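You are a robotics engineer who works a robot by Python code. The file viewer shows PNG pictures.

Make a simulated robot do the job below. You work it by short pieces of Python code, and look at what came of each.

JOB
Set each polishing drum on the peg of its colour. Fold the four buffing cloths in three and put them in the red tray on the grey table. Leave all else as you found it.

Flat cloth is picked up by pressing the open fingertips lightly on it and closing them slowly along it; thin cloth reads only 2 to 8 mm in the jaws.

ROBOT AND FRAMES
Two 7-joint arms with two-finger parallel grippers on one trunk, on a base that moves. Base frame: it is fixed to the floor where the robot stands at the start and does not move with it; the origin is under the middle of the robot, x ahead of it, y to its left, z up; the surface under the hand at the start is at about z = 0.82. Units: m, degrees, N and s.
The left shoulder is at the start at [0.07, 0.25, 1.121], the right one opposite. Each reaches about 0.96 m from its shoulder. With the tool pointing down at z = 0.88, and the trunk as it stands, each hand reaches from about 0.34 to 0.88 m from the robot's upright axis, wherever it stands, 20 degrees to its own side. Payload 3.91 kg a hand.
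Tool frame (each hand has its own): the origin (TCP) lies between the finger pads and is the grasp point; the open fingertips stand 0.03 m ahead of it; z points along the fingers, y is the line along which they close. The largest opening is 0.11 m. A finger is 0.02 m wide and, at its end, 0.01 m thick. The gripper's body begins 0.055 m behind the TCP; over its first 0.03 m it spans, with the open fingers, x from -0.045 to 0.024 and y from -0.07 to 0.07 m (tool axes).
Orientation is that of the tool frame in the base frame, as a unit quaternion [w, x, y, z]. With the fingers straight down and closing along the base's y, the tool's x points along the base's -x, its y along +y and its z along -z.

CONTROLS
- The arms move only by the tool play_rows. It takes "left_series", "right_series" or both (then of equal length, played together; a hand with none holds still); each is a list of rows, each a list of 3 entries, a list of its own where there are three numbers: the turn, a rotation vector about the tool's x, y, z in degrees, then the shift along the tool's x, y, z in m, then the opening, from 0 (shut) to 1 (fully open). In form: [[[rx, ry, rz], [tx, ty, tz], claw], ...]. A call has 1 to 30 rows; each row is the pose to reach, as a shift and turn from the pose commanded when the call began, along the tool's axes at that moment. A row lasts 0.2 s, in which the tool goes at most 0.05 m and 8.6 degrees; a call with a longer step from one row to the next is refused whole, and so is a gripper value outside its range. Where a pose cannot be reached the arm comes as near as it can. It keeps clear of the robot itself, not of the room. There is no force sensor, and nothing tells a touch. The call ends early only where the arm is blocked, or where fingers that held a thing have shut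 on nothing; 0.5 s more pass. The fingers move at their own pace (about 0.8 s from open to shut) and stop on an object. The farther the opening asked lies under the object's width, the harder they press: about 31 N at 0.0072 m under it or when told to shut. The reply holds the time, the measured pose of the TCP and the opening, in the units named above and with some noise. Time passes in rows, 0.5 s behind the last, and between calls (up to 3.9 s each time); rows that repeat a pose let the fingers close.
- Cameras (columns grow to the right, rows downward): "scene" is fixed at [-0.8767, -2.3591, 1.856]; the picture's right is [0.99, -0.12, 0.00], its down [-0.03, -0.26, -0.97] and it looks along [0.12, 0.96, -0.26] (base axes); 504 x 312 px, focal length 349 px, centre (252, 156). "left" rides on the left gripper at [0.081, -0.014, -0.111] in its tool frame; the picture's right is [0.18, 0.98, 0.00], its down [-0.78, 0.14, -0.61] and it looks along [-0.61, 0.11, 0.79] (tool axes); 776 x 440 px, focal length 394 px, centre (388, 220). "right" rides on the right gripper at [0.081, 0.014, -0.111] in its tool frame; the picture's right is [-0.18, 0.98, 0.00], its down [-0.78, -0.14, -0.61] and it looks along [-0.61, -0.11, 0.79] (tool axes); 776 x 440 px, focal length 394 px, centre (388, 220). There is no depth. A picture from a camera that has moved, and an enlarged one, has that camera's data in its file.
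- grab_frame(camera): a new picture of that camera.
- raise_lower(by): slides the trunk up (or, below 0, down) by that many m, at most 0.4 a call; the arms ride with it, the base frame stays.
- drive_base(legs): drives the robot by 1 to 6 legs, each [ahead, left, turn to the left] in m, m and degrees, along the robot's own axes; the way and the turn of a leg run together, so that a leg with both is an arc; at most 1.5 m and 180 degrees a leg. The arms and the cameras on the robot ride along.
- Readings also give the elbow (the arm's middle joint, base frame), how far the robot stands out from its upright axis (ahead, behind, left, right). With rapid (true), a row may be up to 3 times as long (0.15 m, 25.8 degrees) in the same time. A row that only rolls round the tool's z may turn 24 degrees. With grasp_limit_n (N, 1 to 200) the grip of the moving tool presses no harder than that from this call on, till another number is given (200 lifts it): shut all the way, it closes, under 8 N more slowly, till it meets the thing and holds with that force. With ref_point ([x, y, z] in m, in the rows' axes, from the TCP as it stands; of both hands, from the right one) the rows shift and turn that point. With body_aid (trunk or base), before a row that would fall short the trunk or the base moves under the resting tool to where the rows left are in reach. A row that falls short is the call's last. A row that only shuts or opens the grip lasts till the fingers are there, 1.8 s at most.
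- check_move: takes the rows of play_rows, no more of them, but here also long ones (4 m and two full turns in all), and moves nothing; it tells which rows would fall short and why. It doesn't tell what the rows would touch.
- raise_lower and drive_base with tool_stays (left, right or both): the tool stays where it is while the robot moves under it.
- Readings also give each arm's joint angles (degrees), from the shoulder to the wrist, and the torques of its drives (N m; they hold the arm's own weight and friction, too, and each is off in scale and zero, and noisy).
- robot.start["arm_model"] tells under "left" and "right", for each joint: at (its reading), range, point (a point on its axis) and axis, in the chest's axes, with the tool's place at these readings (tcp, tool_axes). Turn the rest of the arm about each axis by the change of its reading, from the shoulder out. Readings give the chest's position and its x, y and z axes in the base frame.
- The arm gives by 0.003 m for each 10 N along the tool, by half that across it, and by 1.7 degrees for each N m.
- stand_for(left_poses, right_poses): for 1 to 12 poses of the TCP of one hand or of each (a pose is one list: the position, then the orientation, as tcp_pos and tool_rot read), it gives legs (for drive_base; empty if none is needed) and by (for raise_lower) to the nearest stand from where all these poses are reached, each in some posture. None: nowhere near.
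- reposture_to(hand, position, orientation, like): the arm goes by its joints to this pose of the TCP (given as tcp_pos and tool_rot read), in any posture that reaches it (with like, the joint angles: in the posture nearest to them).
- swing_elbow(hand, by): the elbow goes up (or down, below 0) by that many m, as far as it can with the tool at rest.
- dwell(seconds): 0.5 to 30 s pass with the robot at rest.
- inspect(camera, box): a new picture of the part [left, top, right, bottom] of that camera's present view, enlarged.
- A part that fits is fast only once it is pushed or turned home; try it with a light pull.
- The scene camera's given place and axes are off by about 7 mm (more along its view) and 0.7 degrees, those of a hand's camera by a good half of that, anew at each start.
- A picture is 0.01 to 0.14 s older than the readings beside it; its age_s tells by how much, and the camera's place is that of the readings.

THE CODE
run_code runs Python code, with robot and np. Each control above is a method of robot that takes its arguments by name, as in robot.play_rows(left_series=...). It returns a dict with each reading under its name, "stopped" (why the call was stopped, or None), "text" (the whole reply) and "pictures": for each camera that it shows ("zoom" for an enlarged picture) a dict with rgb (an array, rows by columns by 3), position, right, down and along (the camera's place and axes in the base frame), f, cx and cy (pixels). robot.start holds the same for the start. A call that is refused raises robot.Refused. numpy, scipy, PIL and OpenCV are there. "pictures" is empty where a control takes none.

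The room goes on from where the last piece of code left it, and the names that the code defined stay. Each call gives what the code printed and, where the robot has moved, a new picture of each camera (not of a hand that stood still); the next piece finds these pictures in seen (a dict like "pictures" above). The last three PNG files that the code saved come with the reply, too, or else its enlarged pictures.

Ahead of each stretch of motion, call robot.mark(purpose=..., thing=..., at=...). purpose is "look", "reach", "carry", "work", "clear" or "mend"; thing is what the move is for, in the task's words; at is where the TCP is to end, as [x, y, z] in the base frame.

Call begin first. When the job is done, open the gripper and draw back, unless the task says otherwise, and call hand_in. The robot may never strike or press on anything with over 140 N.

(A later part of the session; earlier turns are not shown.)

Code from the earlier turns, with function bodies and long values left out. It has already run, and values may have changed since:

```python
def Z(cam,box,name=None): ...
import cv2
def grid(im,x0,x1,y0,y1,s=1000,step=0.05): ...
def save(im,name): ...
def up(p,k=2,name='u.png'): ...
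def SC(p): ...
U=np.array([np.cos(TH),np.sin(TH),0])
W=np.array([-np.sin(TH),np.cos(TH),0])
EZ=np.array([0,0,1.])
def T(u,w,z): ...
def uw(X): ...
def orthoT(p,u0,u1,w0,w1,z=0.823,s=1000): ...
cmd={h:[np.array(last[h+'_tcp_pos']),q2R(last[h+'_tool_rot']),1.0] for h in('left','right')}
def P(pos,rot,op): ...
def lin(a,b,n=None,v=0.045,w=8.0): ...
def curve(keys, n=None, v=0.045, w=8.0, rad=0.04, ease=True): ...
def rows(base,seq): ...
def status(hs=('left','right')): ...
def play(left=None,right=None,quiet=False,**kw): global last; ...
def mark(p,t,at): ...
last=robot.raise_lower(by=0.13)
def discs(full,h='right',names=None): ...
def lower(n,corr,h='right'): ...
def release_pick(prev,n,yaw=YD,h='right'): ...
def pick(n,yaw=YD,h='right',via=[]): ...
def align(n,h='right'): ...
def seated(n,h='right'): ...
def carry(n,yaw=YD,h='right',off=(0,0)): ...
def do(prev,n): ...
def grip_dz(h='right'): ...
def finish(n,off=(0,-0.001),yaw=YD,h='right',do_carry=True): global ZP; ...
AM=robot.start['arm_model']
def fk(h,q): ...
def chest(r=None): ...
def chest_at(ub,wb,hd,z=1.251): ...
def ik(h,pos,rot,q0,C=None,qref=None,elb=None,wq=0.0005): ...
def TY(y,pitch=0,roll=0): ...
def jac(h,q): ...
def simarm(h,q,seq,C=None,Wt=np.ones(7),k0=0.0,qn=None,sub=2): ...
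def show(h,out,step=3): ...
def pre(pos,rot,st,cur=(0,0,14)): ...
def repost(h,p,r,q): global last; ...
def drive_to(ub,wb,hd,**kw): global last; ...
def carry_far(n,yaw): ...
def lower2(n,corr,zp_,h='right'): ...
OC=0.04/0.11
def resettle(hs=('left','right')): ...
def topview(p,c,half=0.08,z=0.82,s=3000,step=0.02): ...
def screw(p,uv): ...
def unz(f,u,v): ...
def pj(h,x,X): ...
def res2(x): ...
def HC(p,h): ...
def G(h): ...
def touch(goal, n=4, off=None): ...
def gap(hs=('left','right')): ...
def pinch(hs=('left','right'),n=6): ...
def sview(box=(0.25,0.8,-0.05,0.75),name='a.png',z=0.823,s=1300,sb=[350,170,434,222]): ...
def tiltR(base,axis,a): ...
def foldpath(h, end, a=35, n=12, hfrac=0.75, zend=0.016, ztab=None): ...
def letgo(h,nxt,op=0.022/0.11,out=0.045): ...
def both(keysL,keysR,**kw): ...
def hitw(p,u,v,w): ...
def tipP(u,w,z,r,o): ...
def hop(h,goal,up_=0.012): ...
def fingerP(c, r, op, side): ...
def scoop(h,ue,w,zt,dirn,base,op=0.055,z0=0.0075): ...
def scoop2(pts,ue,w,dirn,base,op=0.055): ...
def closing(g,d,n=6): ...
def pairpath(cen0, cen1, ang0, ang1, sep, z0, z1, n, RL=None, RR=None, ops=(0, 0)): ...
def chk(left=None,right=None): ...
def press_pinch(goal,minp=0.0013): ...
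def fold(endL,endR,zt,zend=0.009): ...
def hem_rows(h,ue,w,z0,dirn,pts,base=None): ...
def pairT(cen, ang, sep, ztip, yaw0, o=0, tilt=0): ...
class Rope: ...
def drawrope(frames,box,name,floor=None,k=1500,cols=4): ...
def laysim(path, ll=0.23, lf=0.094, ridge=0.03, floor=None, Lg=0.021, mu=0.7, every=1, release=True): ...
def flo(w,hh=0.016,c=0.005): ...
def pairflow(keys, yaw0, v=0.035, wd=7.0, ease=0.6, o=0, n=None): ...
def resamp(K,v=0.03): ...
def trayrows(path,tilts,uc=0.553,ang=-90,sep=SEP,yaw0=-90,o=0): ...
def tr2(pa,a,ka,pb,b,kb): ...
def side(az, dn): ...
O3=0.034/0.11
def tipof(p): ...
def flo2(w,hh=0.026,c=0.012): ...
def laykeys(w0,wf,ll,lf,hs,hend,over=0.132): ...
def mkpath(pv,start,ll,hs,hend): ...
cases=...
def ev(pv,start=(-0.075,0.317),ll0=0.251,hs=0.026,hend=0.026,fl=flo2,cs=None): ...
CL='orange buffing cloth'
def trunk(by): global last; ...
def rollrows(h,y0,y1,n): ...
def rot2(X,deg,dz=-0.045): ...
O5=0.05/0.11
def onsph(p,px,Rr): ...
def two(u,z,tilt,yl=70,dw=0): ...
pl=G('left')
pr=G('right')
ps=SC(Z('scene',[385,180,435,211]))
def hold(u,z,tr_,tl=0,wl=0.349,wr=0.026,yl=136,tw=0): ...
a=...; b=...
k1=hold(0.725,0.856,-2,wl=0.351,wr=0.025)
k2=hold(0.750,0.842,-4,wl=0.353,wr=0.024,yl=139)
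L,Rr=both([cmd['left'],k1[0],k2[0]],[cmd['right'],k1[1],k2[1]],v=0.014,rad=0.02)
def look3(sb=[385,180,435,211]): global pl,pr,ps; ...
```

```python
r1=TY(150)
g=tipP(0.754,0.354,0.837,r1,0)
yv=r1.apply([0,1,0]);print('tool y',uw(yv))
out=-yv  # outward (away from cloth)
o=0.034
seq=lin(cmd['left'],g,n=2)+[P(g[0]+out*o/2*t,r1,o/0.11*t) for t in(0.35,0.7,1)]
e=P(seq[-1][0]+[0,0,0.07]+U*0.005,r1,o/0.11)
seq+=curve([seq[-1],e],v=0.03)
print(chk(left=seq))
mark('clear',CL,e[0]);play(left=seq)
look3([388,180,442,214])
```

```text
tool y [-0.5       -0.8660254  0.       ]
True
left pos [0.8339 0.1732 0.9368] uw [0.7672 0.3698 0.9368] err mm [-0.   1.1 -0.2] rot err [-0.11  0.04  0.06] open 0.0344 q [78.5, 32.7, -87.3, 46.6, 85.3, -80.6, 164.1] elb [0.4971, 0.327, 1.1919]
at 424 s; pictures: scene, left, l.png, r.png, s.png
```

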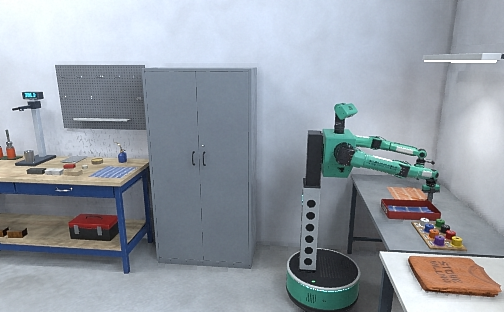

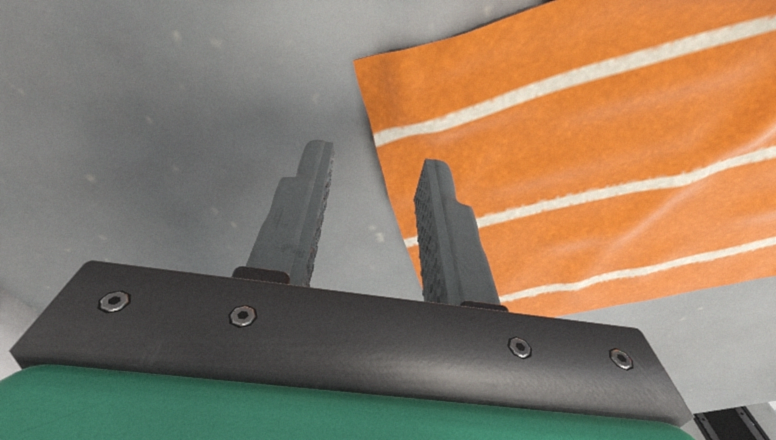

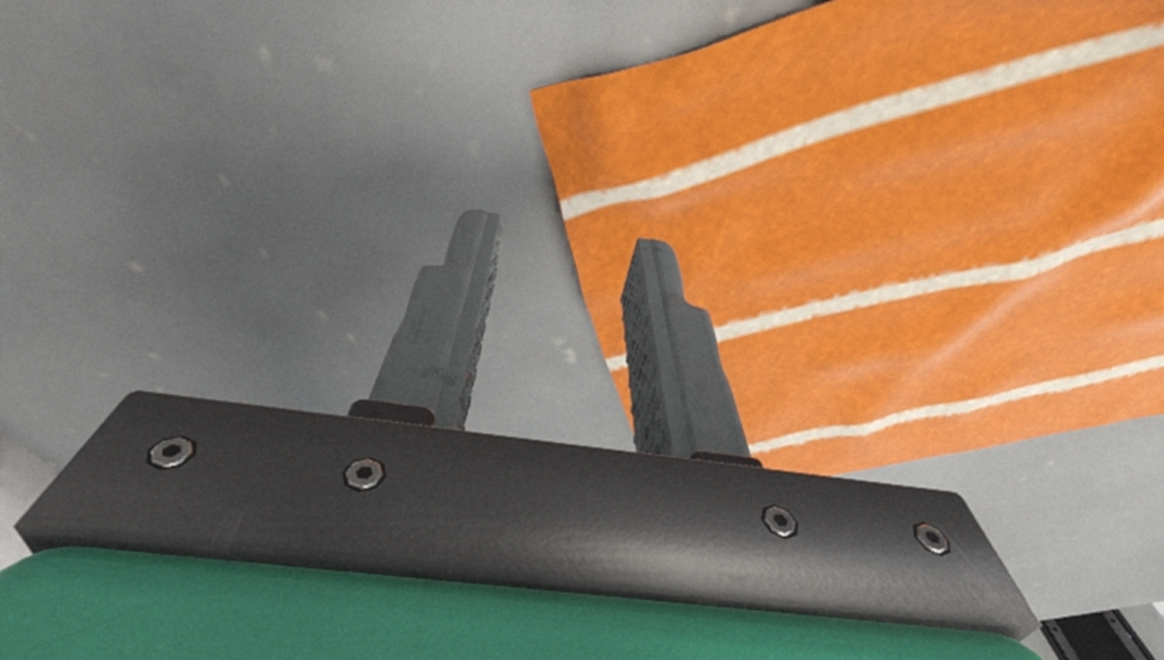

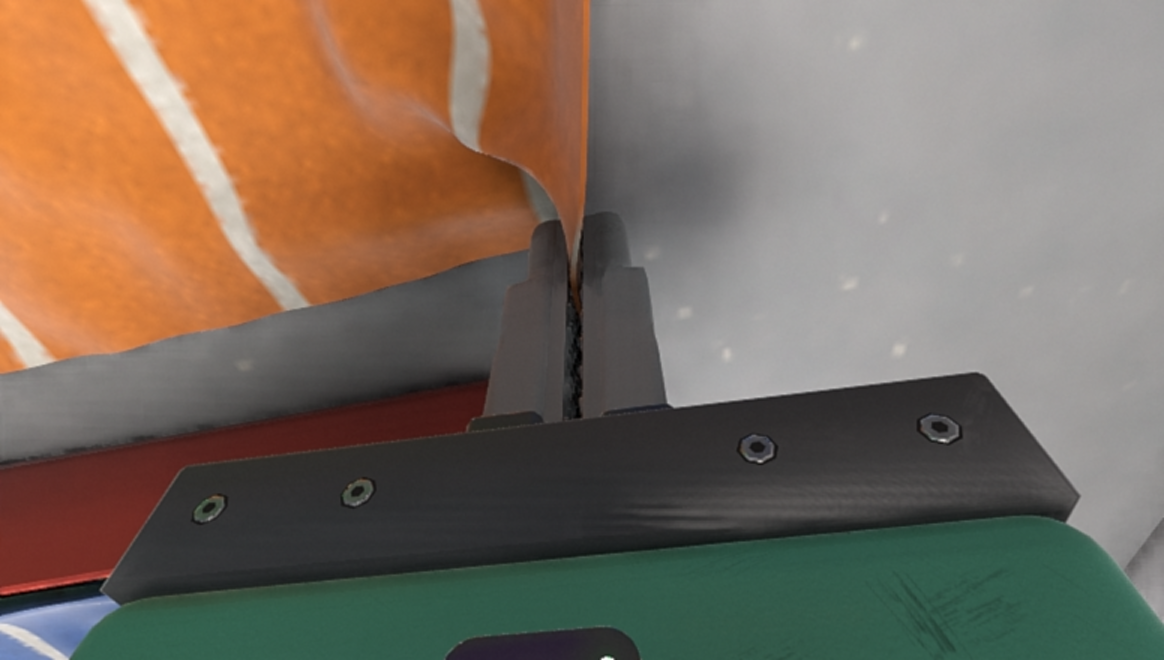

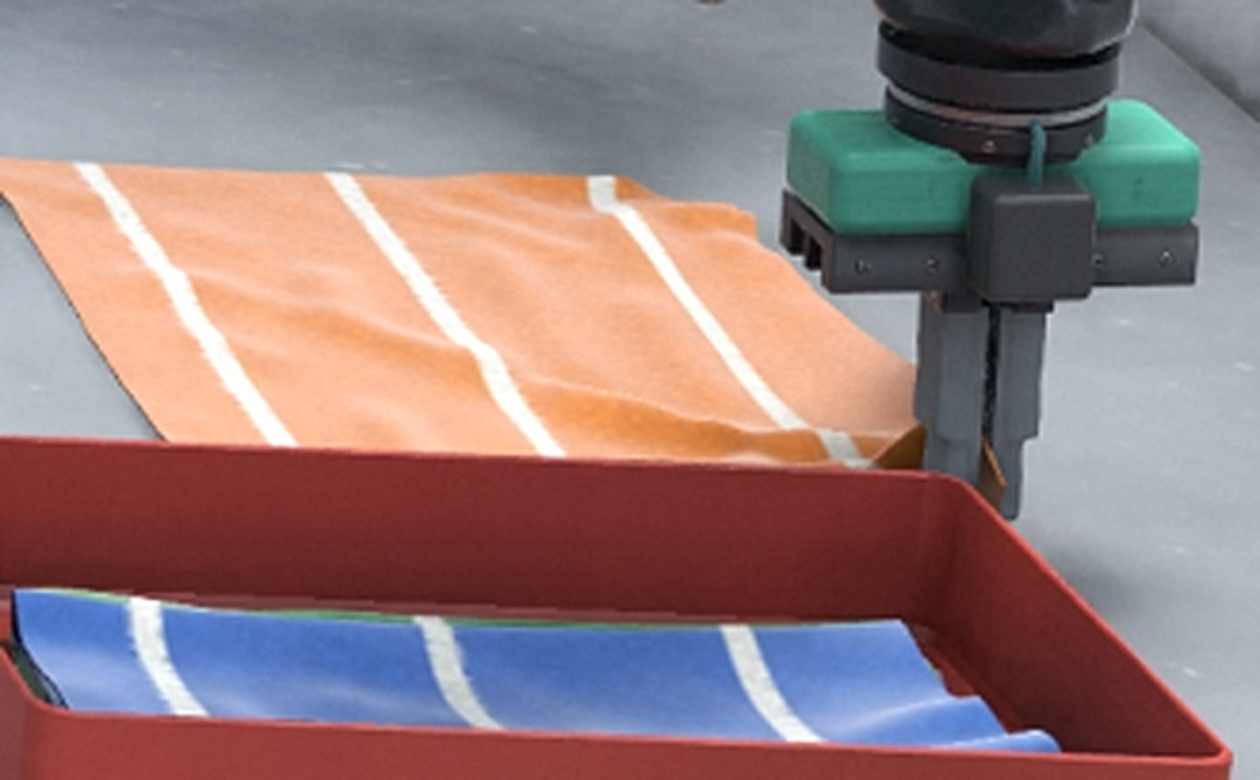

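```python
a=grid(orthoT(pl,0.48,0.85,-0.05,0.45,z=0.823,s=2000),0.48,0.85,-0.05,0.45,s=2000,step=0.02)
b=grid(orthoT(pr,0.48,0.85,-0.05,0.45,z=0.823,s=2000),0.48,0.85,-0.05,0.45,s=2000,step=0.02)
m=(b.sum(2)>150)&(np.arange(b.shape[1])[None,:]>650);c=a.copy();c[m]=b[m];save(c,'a.png')
def chk2(left=None,right=None):
    a={h+'_series':rows(cmd[h],s[:30]) for h,s in(('left',left),('right',right)) if s}
    return robot.check_move(**a)['text']
print(OC,O3,O5)
for wp in(0.139,0.26):
  for yr in(0,-180):
    kl=[cmd['left'],P(T(0.77,0.35,0.96),TY(80),OC),P(T(0.77,0.33,0.96),TY(0),OC),P(T(0.775,wp,0.95),TY(0),OC),P(T(0.775,wp,0.846),TY(0),OC)][1:]
    kr=[P(T(0.72,0.02,0.95),TY(-90),OC),P(T(0.55,0.05,0.95),TY((yr-90)/2),OC),P(T(0.545,wp,0.95),TY(yr),OC),P(T(0.545,wp,0.846),TY(yr),OC)]
    print(wp,yr,chk2(kl,kr)[:600]);print()
```

```text
0.36363636363636365 0.30909090909090914 0.4545454545454546
0.139 0 every row is in reach

0.139 -180 every row is in reach

0.26 0 left hand would fall short: row 4 (row 4: the arm would meet the other arm; short by 0.023 m and 0.0 degrees; another posture of the arm reaches the last pose; with body_aid the robot looks for a place from which the rows are in reach)
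right hand would fall short: row 4 (row 4: the arm would meet the robot's body; short by 0.087 m and 0.0 degrees; the last pose is in reach with the trunk moved by -0.15 m; with body_aid the robot looks for a place from which the rows are in reach)

0.26 -180 left hand would fall short: row 4 (row 4: the arm would meet the other arm; short by 0.023 m and 0.0 degrees; another posture of the arm reaches the last pose; with body_aid the robot looks for a place from which the rows are in reach)
right hand would fall short: row 4 (row 4: the arm would meet the robot's body; short by 0.092 m and 0.0 degrees; the last pose is in reach with the trunk moved by -0.15 m; with body_aid the robot looks for a place from which the rows are in reach)
at 424 s; pictures: scene, a.png
```

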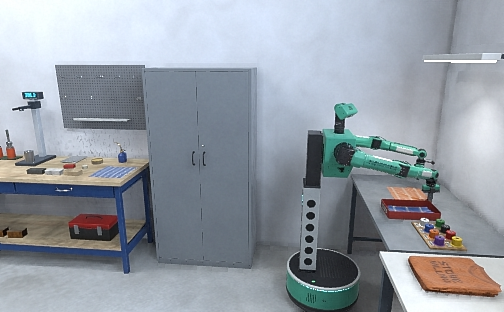

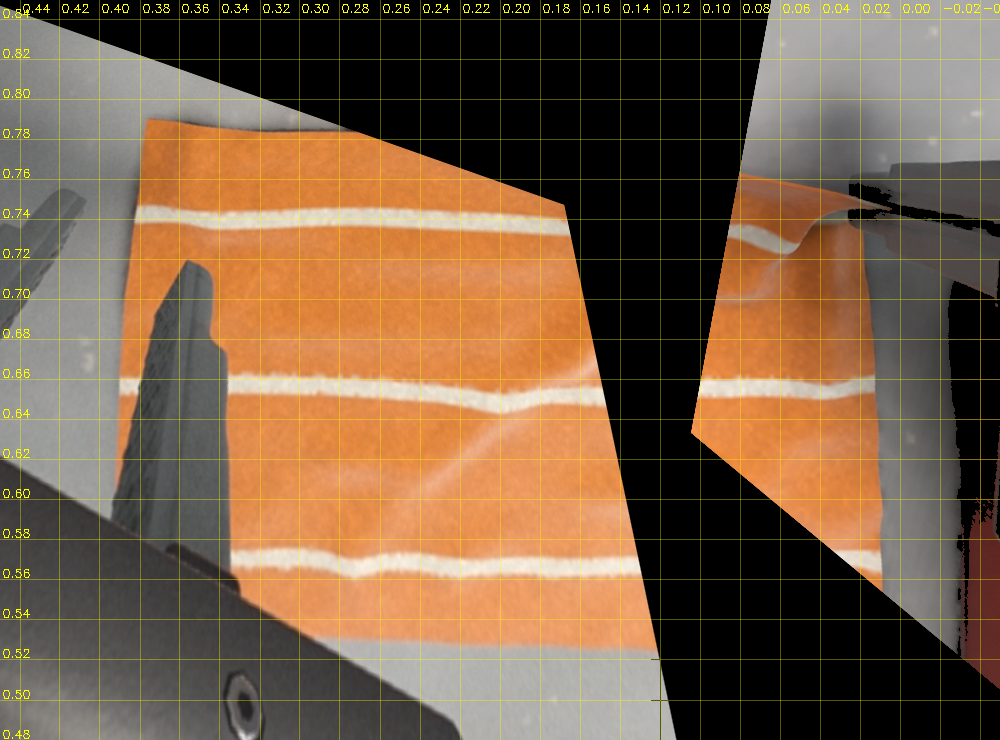

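```python
rr=tiltR(TY(-90),W,-7)
g=tipP(0.756,0.015,0.836,rr,0);o=0.04
seqR=lin(cmd['right'],g,n=2)+[P(g[0]+U*o/2*t+EZ*0.002*t,rr,o/0.11*t) for t in(0.35,0.7,1)]
k=[seqR[-1],P(seqR[-1][0]+EZ*0.07,rr,OC),P(T(0.62,0.04,0.96),TY(-50),OC),P(T(0.543,0.128,0.935),TY(0),OC)]
seqR+=curve(k,v=0.035,w=8.0)
kl=[cmd['left'],P(T(0.765,0.33,0.96),TY(75),OC),P(T(0.764,0.128,0.935),TY(0),OC)]
seqL=curve(kl,n=len(seqR),v=0.035,w=8.0);print(len(seqR),len(curve(kl,v=0.035,w=8.0)))
print([round(float(np.linalg.norm(a[0]-b[0])),2) for a,b in zip(seqL,seqR)])
print(chk2(seqL,seqR))
```

```text
19 20
[0.35, 0.36, 0.35, 0.35, 0.34, 0.34, 0.32, 0.31, 0.3, 0.29, 0.28, 0.27, 0.25, 0.23, 0.22, 0.21, 0.21, 0.22, 0.22]
every row is in reach
at 424 s; pictures: scene
```

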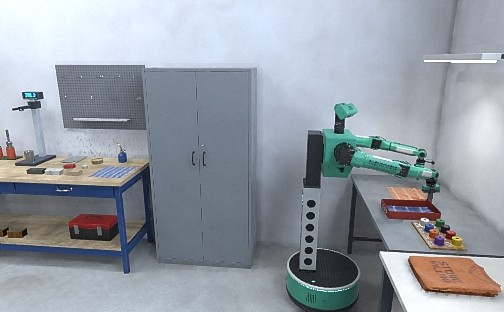

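```python
s1=lin(cmd['right'],g,n=2)+[P(g[0]+U*o/2*t+EZ*0.002*t,rr,o/0.11*t) for t in(0.35,0.7,1)]
e=P(s1[-1][0]+EZ*0.07,rr,OC);s1+=curve([s1[-1],e],v=0.035)
mark('clear',CL,e[0]);play(right=s1,quiet=True)
kr=[cmd['right'],P(T(0.62,0.04,0.96),TY(-50),OC),P(T(0.543,0.128,0.935),TY(0),OC)]
kl=[cmd['left'],P(T(0.765,0.33,0.96),TY(75),OC),P(T(0.764,0.128,0.935),TY(0),OC)]
L=curve(kl,v=0.04,w=8.2);Rr=curve(kr,n=len(L)-3,v=0.04,w=8.2)
print(len(L),chk2(L,Rr+[Rr[-1]]*3))
mark('reach',CL,kl[-1][0]);play(left=L,right=Rr)
resettle();look3([388,180,442,214])
a=grid(orthoT(pl,0.48,0.85,-0.05,0.45,z=0.823,s=2000),0.48,0.85,-0.05,0.45,s=2000,step=0.02)
b=grid(orthoT(pr,0.48,0.85,-0.05,0.45,z=0.823,s=2000),0.48,0.85,-0.05,0.45,s=2000,step=0.02)
save(a,'a.png');save(b,'b.png')
```

```text
20 every row is in reach
left pos [ 0.7724 -0.0601  0.9352] uw [0.764  0.1285 0.9352] err mm [0.1 0.5 0.2] rot err [-0.09  0.24 -0.14] open 0.0403 q [79.4, 14.6, -90.2, 48.8, 84.1, -80.9, 34.6] elb [0.5109, 0.2019, 1.189]
right pos [ 0.5571 -0.0073  0.9332] uw [0.5423 0.1277 0.9332] err mm [-0.7 -0.1 -1.8] rot err [ 0.34 -0.04 -0.01] open 0.04 q [80.6, -1.8, -98.4, 77.1, -97.7, 79.7, -99.8] elb [0.386, -0.3331, 1.193]
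left settled err mm [-0.3  0.6 -1.1] rot [-0.06  0.17 -0.03]
right settled err mm [-0.2  0.1 -2.4] rot [ 0.18 -0.04 -0.06]
at 431 s; pictures: scene, right, left, s.png, a.png, b.png
```

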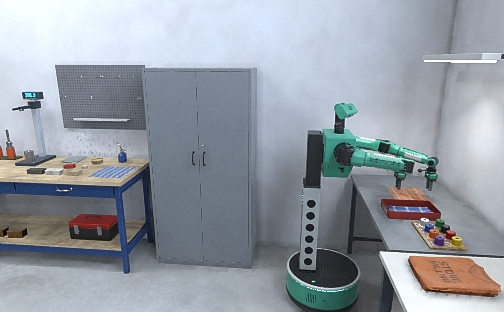

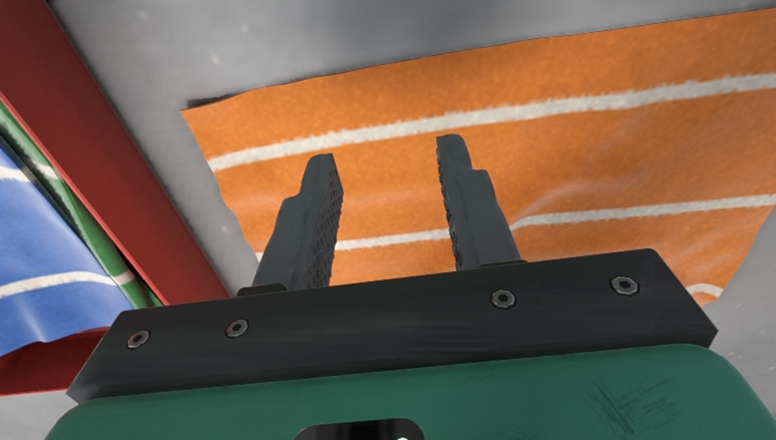

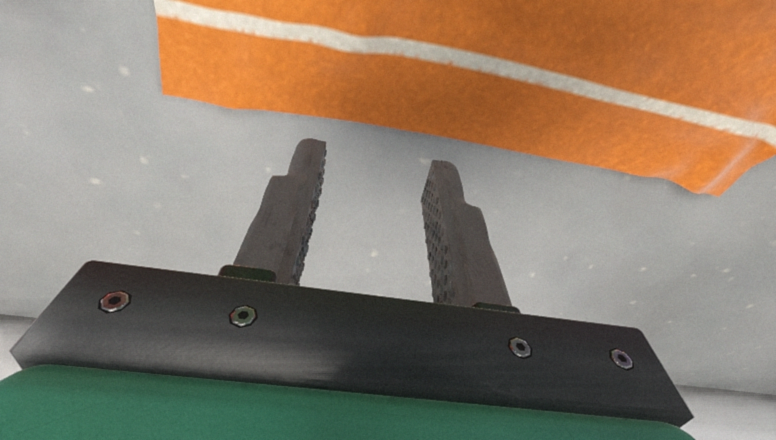

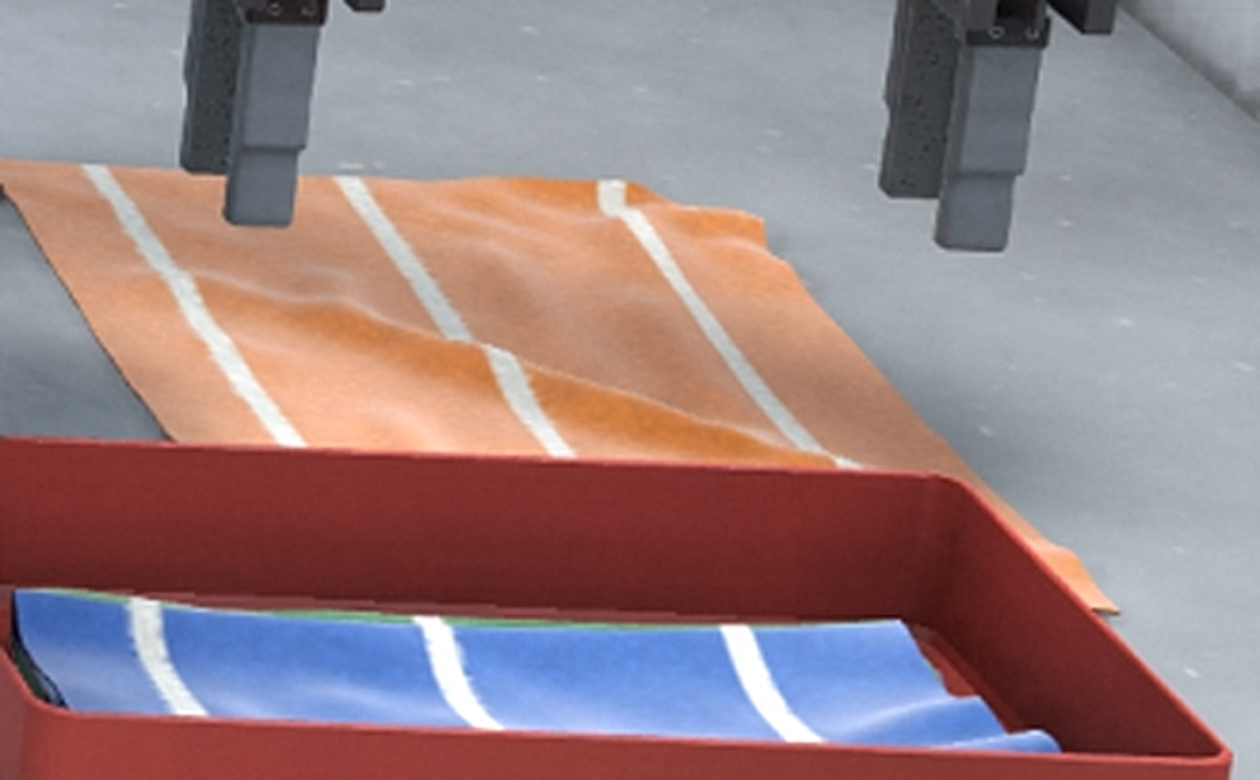

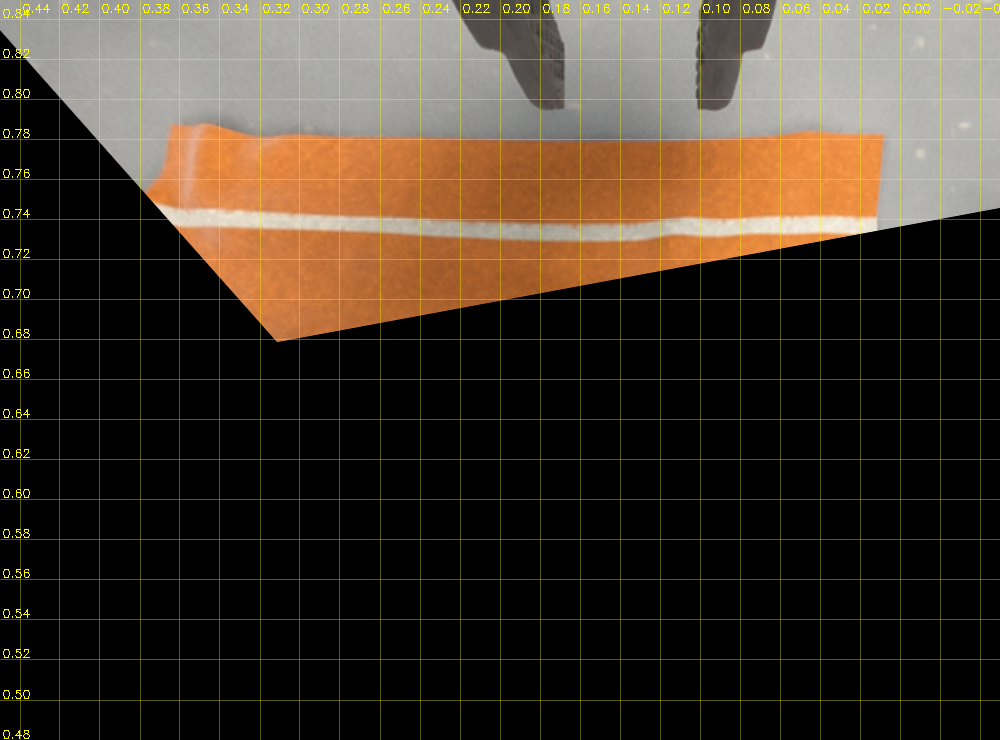

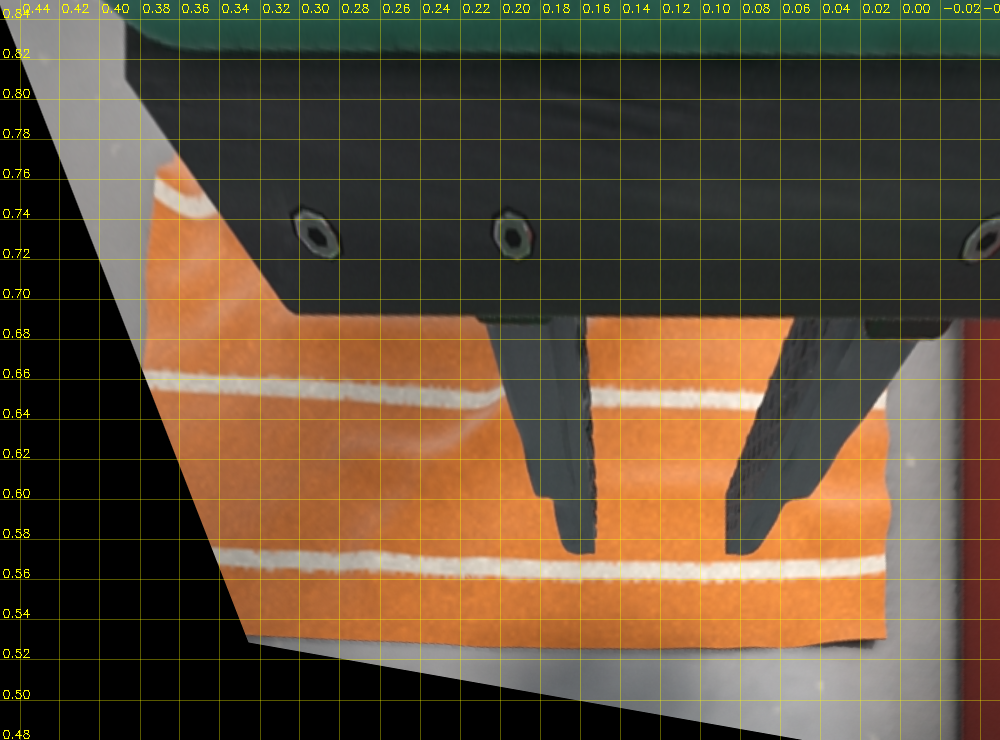

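```python
goal={'left':P(T(0.7605,0.1275,0.8458),TY(0),OC),'right':P(T(0.5445,0.126,0.8462),TY(0),OC)}
print(chk2([goal['left']],[goal['right']]))
mark('reach',CL,goal['left'][0])
zt=press_pinch(goal);print(zt)
for h in('left','right'):cmd[h][2]=0
look3([388,180,442,214])
```

```text
every row is in reach
left at [0.7603 0.1273 0.848 ] err mm [-0.2 -0.2  2.2] open 0.0403 tq [26.45, 0.53, 5.58, 1.16] elb [0.44 0.29 1.15]
right at [0.5437 0.1261 0.8487] err mm [-0.8  0.1  2.5] open 0.04 tq [32.91, -2.88, 5.62, 0.98] elb [ 0.44 -0.22  1.15]
left at [0.7605 0.1264 0.8479] err mm [ 0.  -1.1  2.1] open 0.0023 tq [26.2, 0.32, 4.36, 1.04] elb [0.44 0.29 1.15]
right at [0.5448 0.1263 0.8486] err mm [0.3 0.3 2.4] open 0.0023 tq [32.03, -1.94, 5.55, 0.78] elb [ 0.44 -0.22  1.15]
{'left': np.float64(0.8180164932725611), 'right': np.float64(0.8186570944782482)}
at 435 s; pictures: scene, right, left, l.png, r.png, s.png
```

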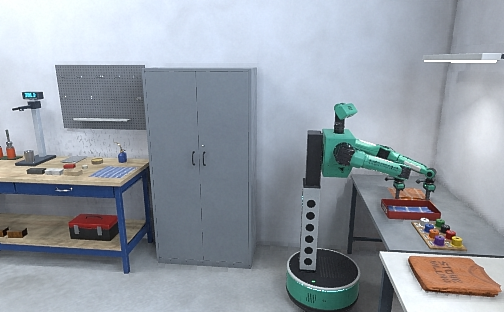

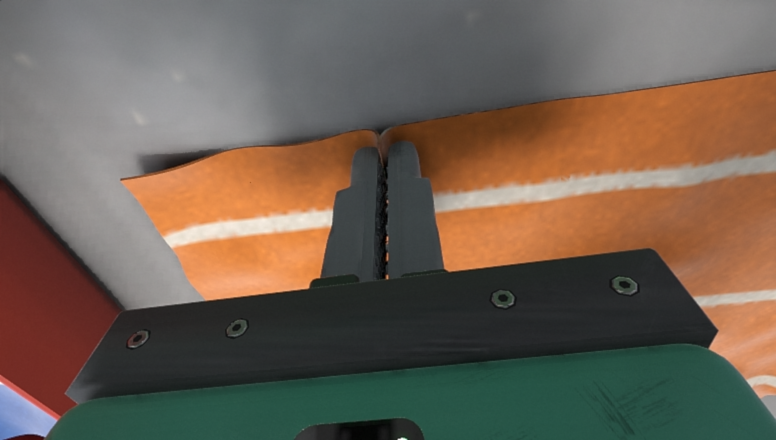

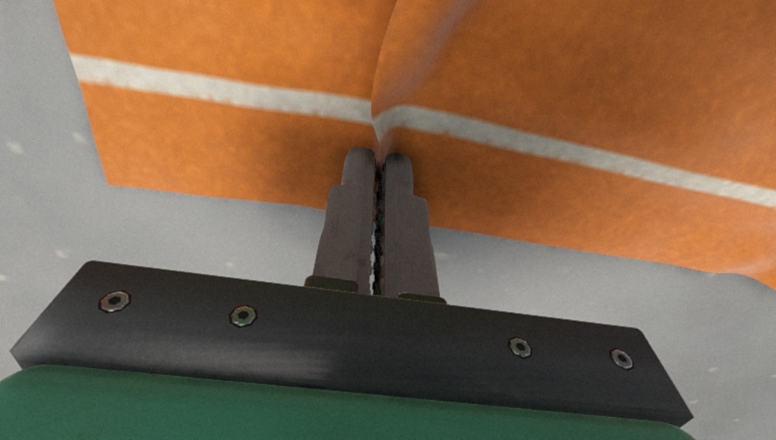

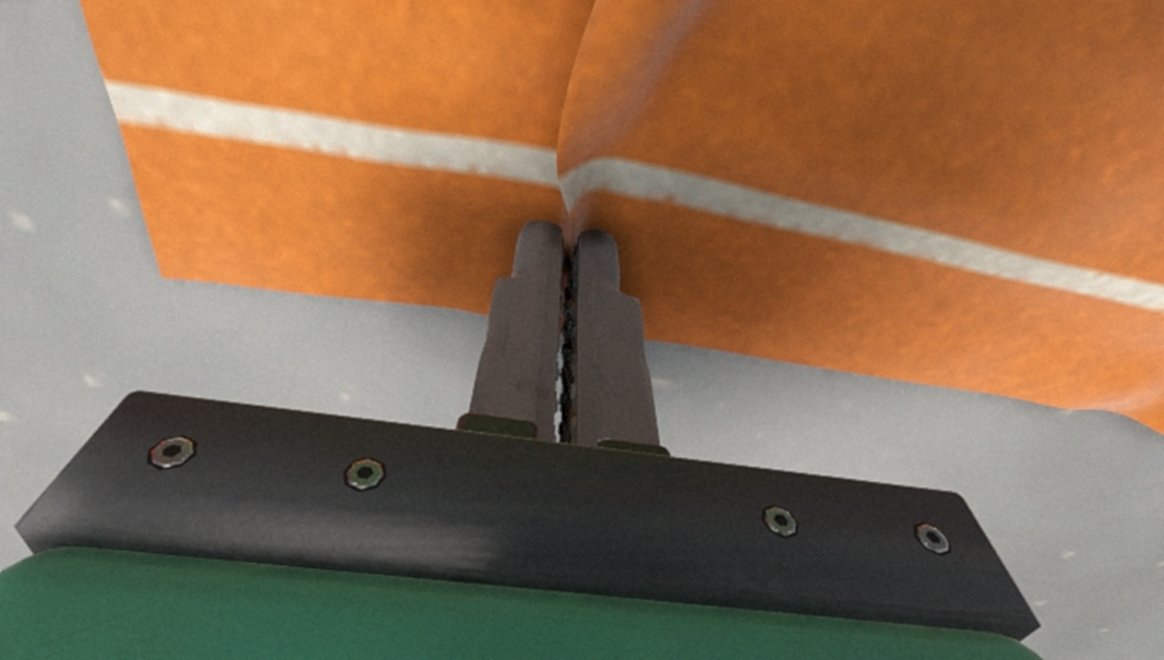

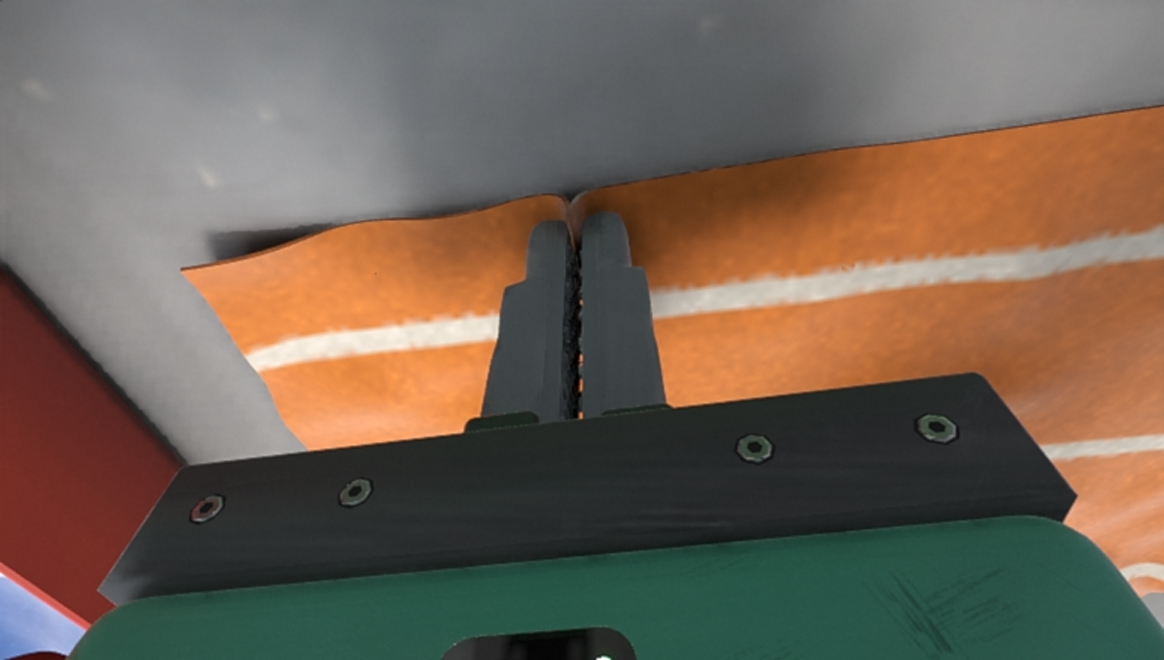

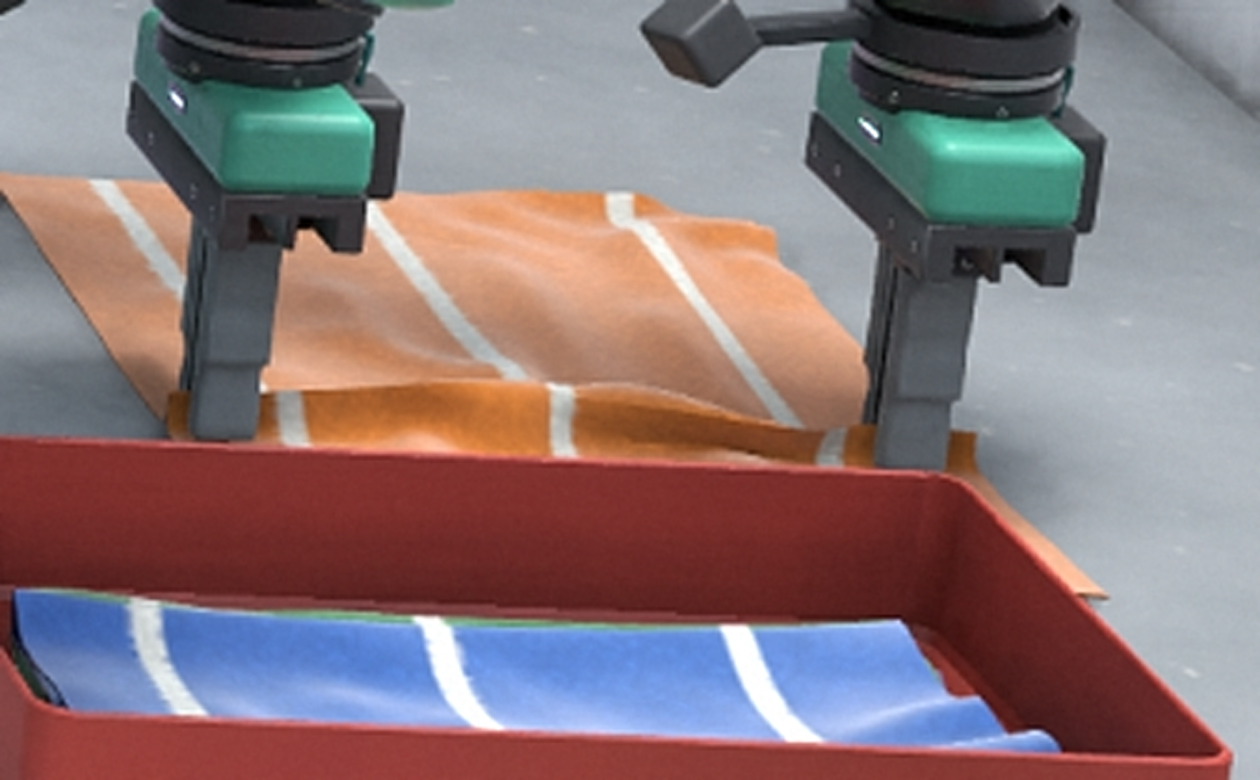

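```python
SEPO=0.220
keys=[(0.6525,0.1268,0.816,-90,0.216),(0.652,0.128,0.86,-90,0.219),(0.645,0.136,0.95,-90,SEPO),(0.61,0.14,1.07,-90,SEPO),(0.553,0.115,1.15,-90,SEPO)]
L,Rr=pairflow(keys,90,v=0.033)
print(len(L),np.round(tipof(L[0]),3),np.round(tipof(Rr[0]),3),np.degrees((L[0][1].inv()*cmd['left'][1]).magnitude()),chk2(L,Rr))
```

```text
13 [0.761 0.127 0.829] [0.544 0.127 0.829] 0.0 every row is in reach
at 435 s; pictures: scene
```

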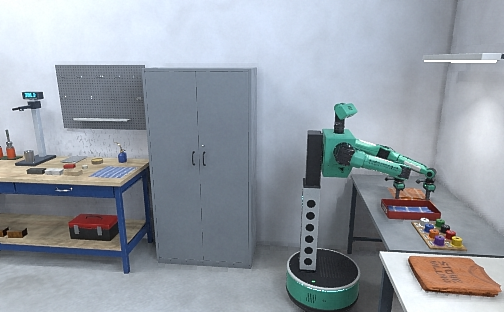

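```python
mark('carry',CL,L[-1][0]);play(left=L,right=Rr)
look3([365,150,455,225])
```

```text
left pos [ 0.6716 -0.0486  1.1823] uw [0.6634 0.1153 1.1823] err mm [0.5 0.2 2.3] rot err [-0.21  0.14 -0.14] open 0.0023 q [97.2, 26.2, -84.2, 79.2, 94.7, -99.8, 53.8] elb [0.5099, 0.2821, 1.3101]
right pos [0.4568 0.0041 1.181 ] uw [0.4422 0.1145 1.181 ] err mm [-0.9 -0.3  1. ] rot err [ 0.11 -0.01 -0.01] open 0.0023 q [99.0, 1.8, -82.4, 96.9, -80.4, 96.6, -83.8] elb [0.3821, -0.3571, 1.327]
at 440 s; pictures: scene, right, left, l.png, r.png, s.png
```

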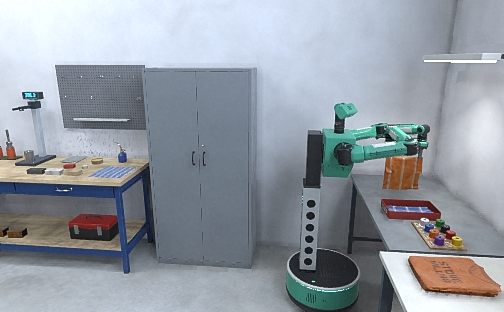

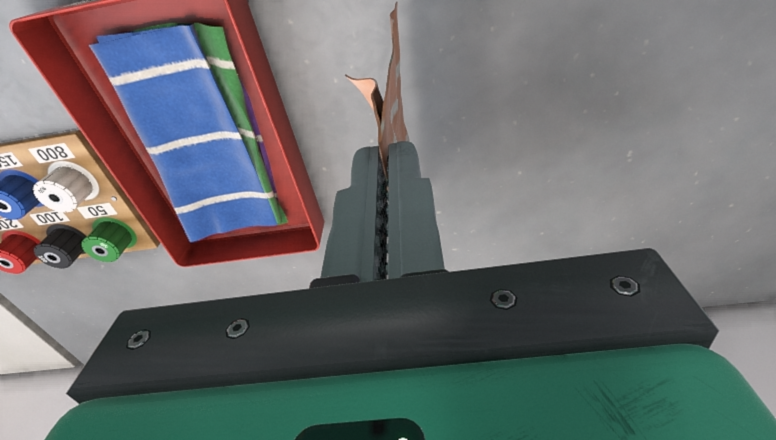

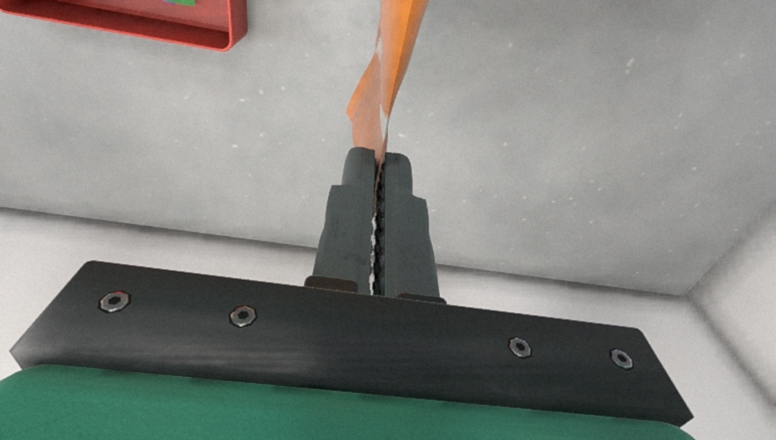

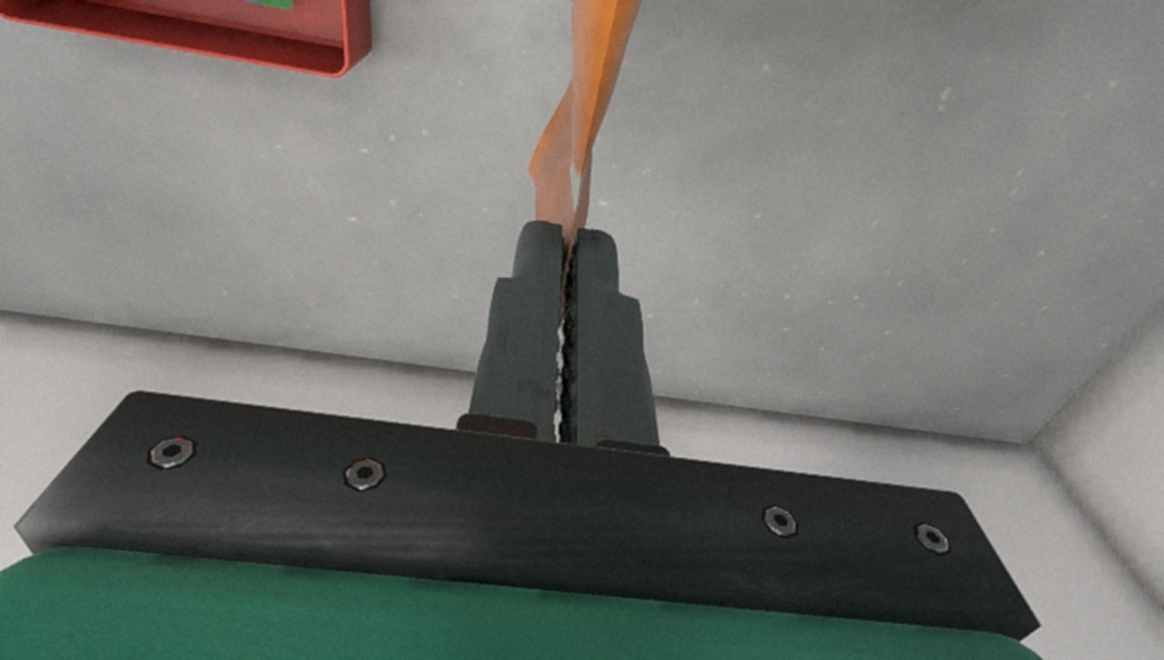

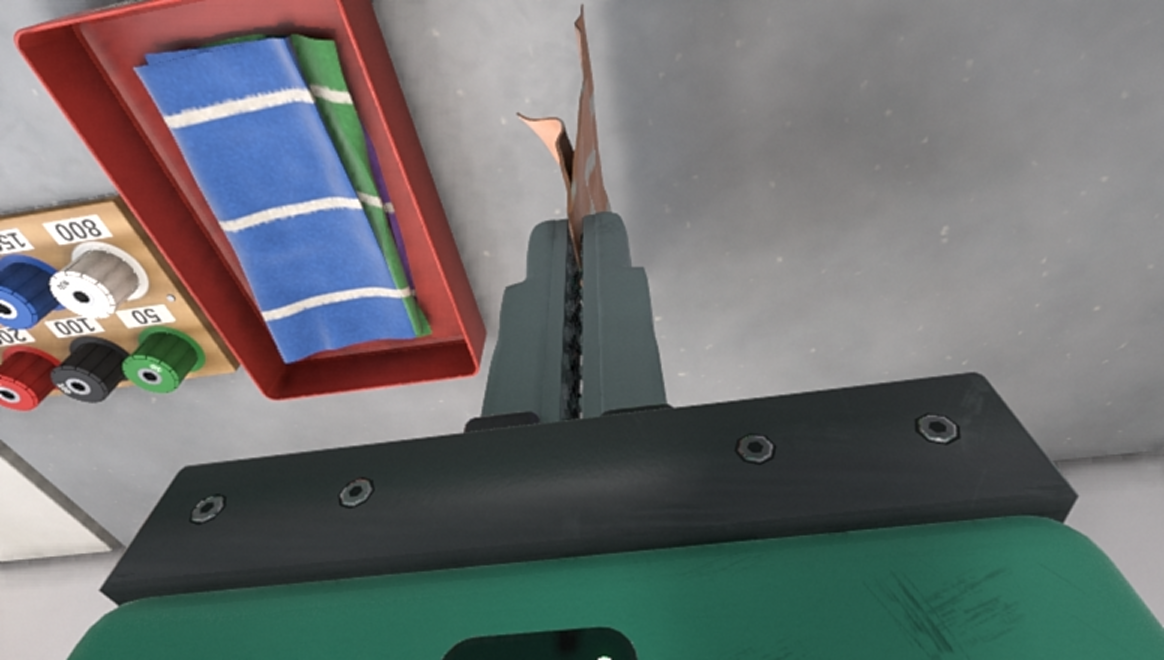

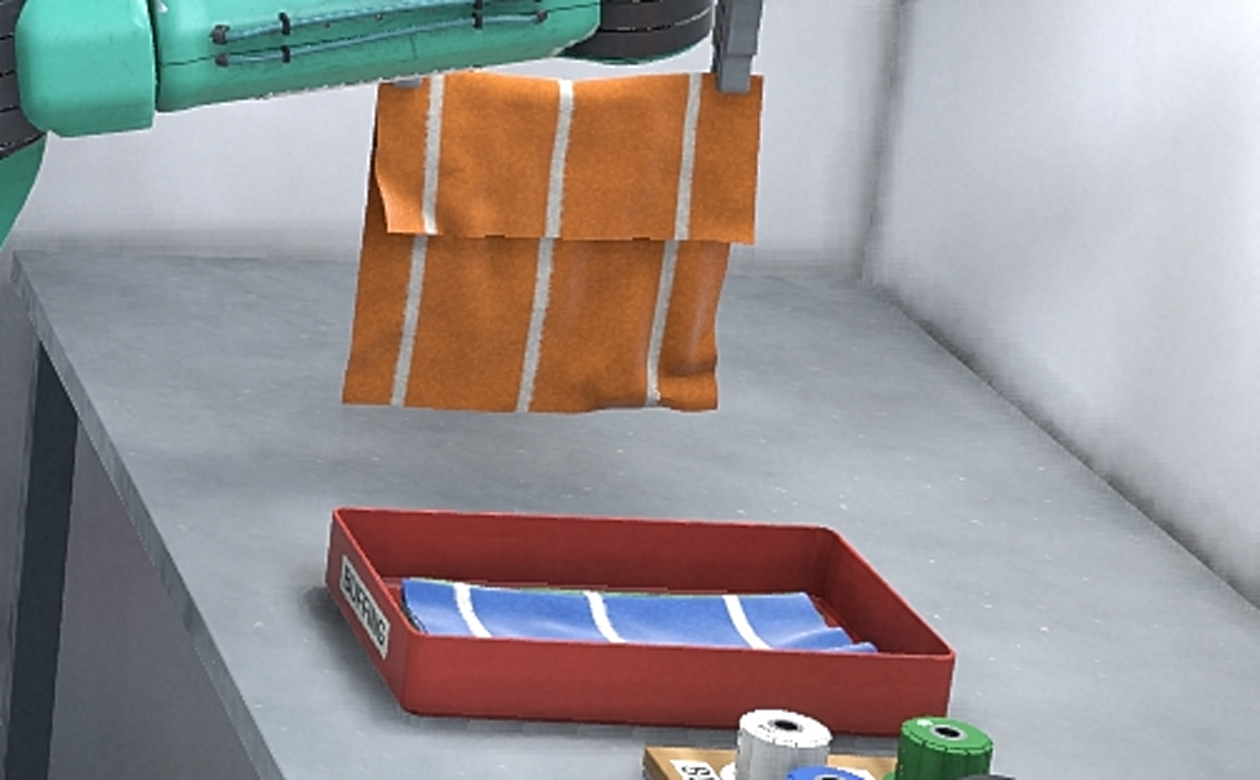

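```python
for nm,(x,y) in dict(tipL=(735,92),tipR=(405,87),topfar=(762,76),flapN=(388,232),flapF=(753,243),botN=(343,403),botM=(525,412),botF=(717,410)).items():
    print(nm,np.round(uw(hitw(ps,x/2.5,y/2.5,0.113)),3))
# stack corners from right cam + scene
for nm,a,b in [('blue near +w',(290,38),(404,578)),('blue far +w',(415,336),(808,594)),('blue far -w',(286,362),(876,646))]:
    print(nm,tr2(pr,a,1.5,ps,b,2.5))
save(grid(orthoT(pr,0.36,0.76,-0.3,0.02,z=0.843,s=2500),0.36,0.76,-0.3,0.02,s=2500,step=0.02),'a.png')
```

```text
tipL [0.673 0.113 1.152]
tipR [0.446 0.113 1.15 ]
topfar [0.69  0.113 1.165]
flapN [0.445 0.113 1.04 ]
flapF [0.698 0.113 1.04 ]
botN [0.425 0.113 0.907]
botM [0.555 0.113 0.905]
botF [0.689 0.113 0.912]
blue near +w (array([ 0.421, -0.084,  0.852]), [array([0.7, 3.7]), array([-2.1,  0.2])])
blue far +w (array([ 0.685, -0.09 ,  0.853]), [array([0.3, 2.7]), array([-2.1,  1.3])])
blue far -w (array([ 0.681, -0.213,  0.87 ]), [array([0.2, 2.7]), array([-2.2,  1.3])])
at 440 s; pictures: a.png
```

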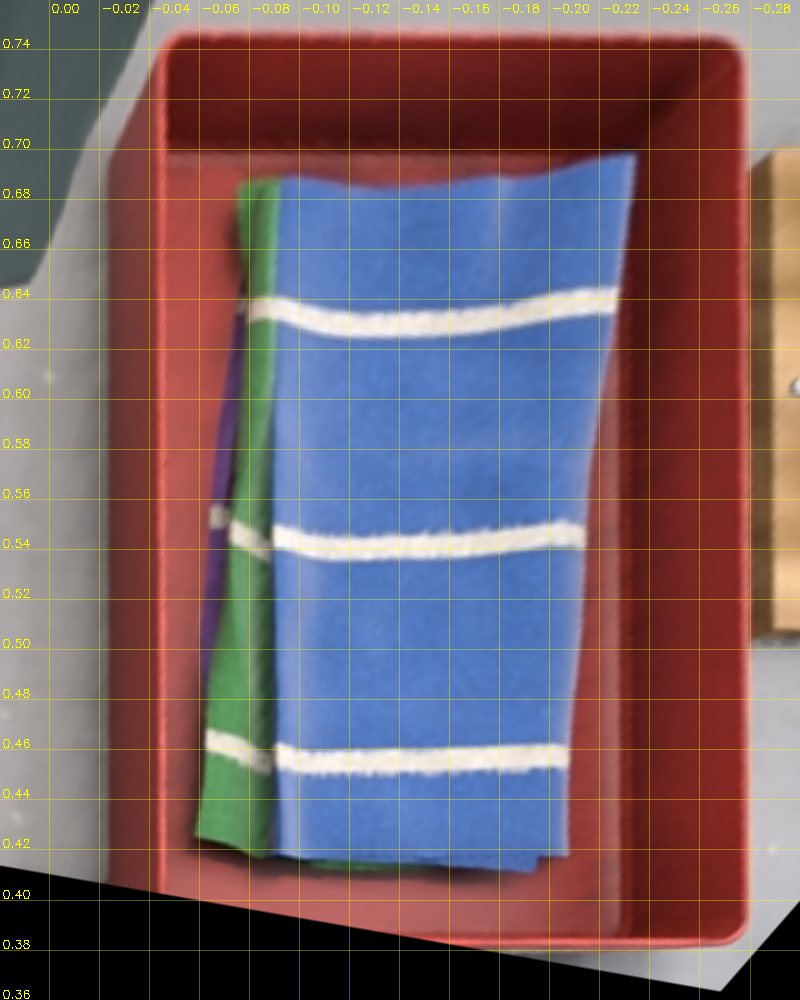

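```python
CM=-0.1425
def flo3(w,hh=0.032,c=None):
    wm=2*CM-np.asarray(w,float)
    return np.interp(wm,[-0.25,-0.222,-0.207,-0.195,-0.15,-0.10,-0.088,-0.078,-0.064,-0.055],[0.004,0.004,hh-0.006,hh+0.002,hh-0.002,hh,hh-0.002,hh-0.010,hh-0.014,0.004])
print(cases)
cs=[(0.245,0.111,mu,Lg,hh) for mu,Lg,hh in[(0.7,0.021,0.032),(0.5,0.021,0.032),(0.7,0.026,0.032),(0.7,0.017,0.032),(0.7,0.021,0.038),(0.7,0.021,0.026)]]
for over in(0.128,0.135,0.142):
    pv=(-0.083,-0.081,over,0,-0.015,-0.02)
    print(over,ev(pv,start=(-0.073,0.317),ll0=0.245,hs=0.032,hend=0.036,fl=flo3,cs=cs))
pv=(-0.083,-0.081,0.135,0,-0.015,-0.02)
path=mkpath(pv,(-0.073,0.317),0.245,0.032,0.036);print(np.round(path,3))
fr=laysim(list(path)+[path[-1]],0.245,0.111,0.009,floor=lambda w:flo3(w),release=True)
drawrope(fr,(-0.26,-0.04,0,0.34),'a.png',floor=flo3,k=1000,cols=7)
```

```text
[(0.251, 0.109, 0.7, 0.019, 0.026), (0.251, 0.109, 0.4, 0.019, 0.022), (0.251, 0.115, 0.8, 0.019, 0.026), (0.257, 0.106, 1.0, 0.019, 0.022)]
0.128 [[9, 3, -192], [9, 2, -193], [10, 4, -190], [8, 2, -194], [16, 8, -188], [4, 3, -197]]
0.135 [[9, 3, -192], [11, 4, -191], [13, 5, -189], [8, 2, -194], [14, 6, -189], [2, 3, -198]]
0.142 [[9, 3, -192], [10, 4, -191], [13, 5, -189], [8, 2, -194], [14, 6, -189], [2, 3, -198]]
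[[-0.073  0.317]
 [-0.074  0.305]
 [-0.081  0.282]
 [-0.1    0.268]
 [-0.12   0.254]
 [-0.139  0.239]
 [-0.157  0.223]
 [-0.175  0.206]
 [-0.192  0.188]
 [-0.208  0.17 ]
 [-0.218  0.148]
 [-0.205  0.129]
 [-0.189  0.11 ]
 [-0.172  0.094]
 [-0.149  0.085]
 [-0.127  0.075]
 [-0.107  0.061]
 [-0.09   0.045]
 [-0.081  0.036]]
at 440 s; pictures: a.png
```

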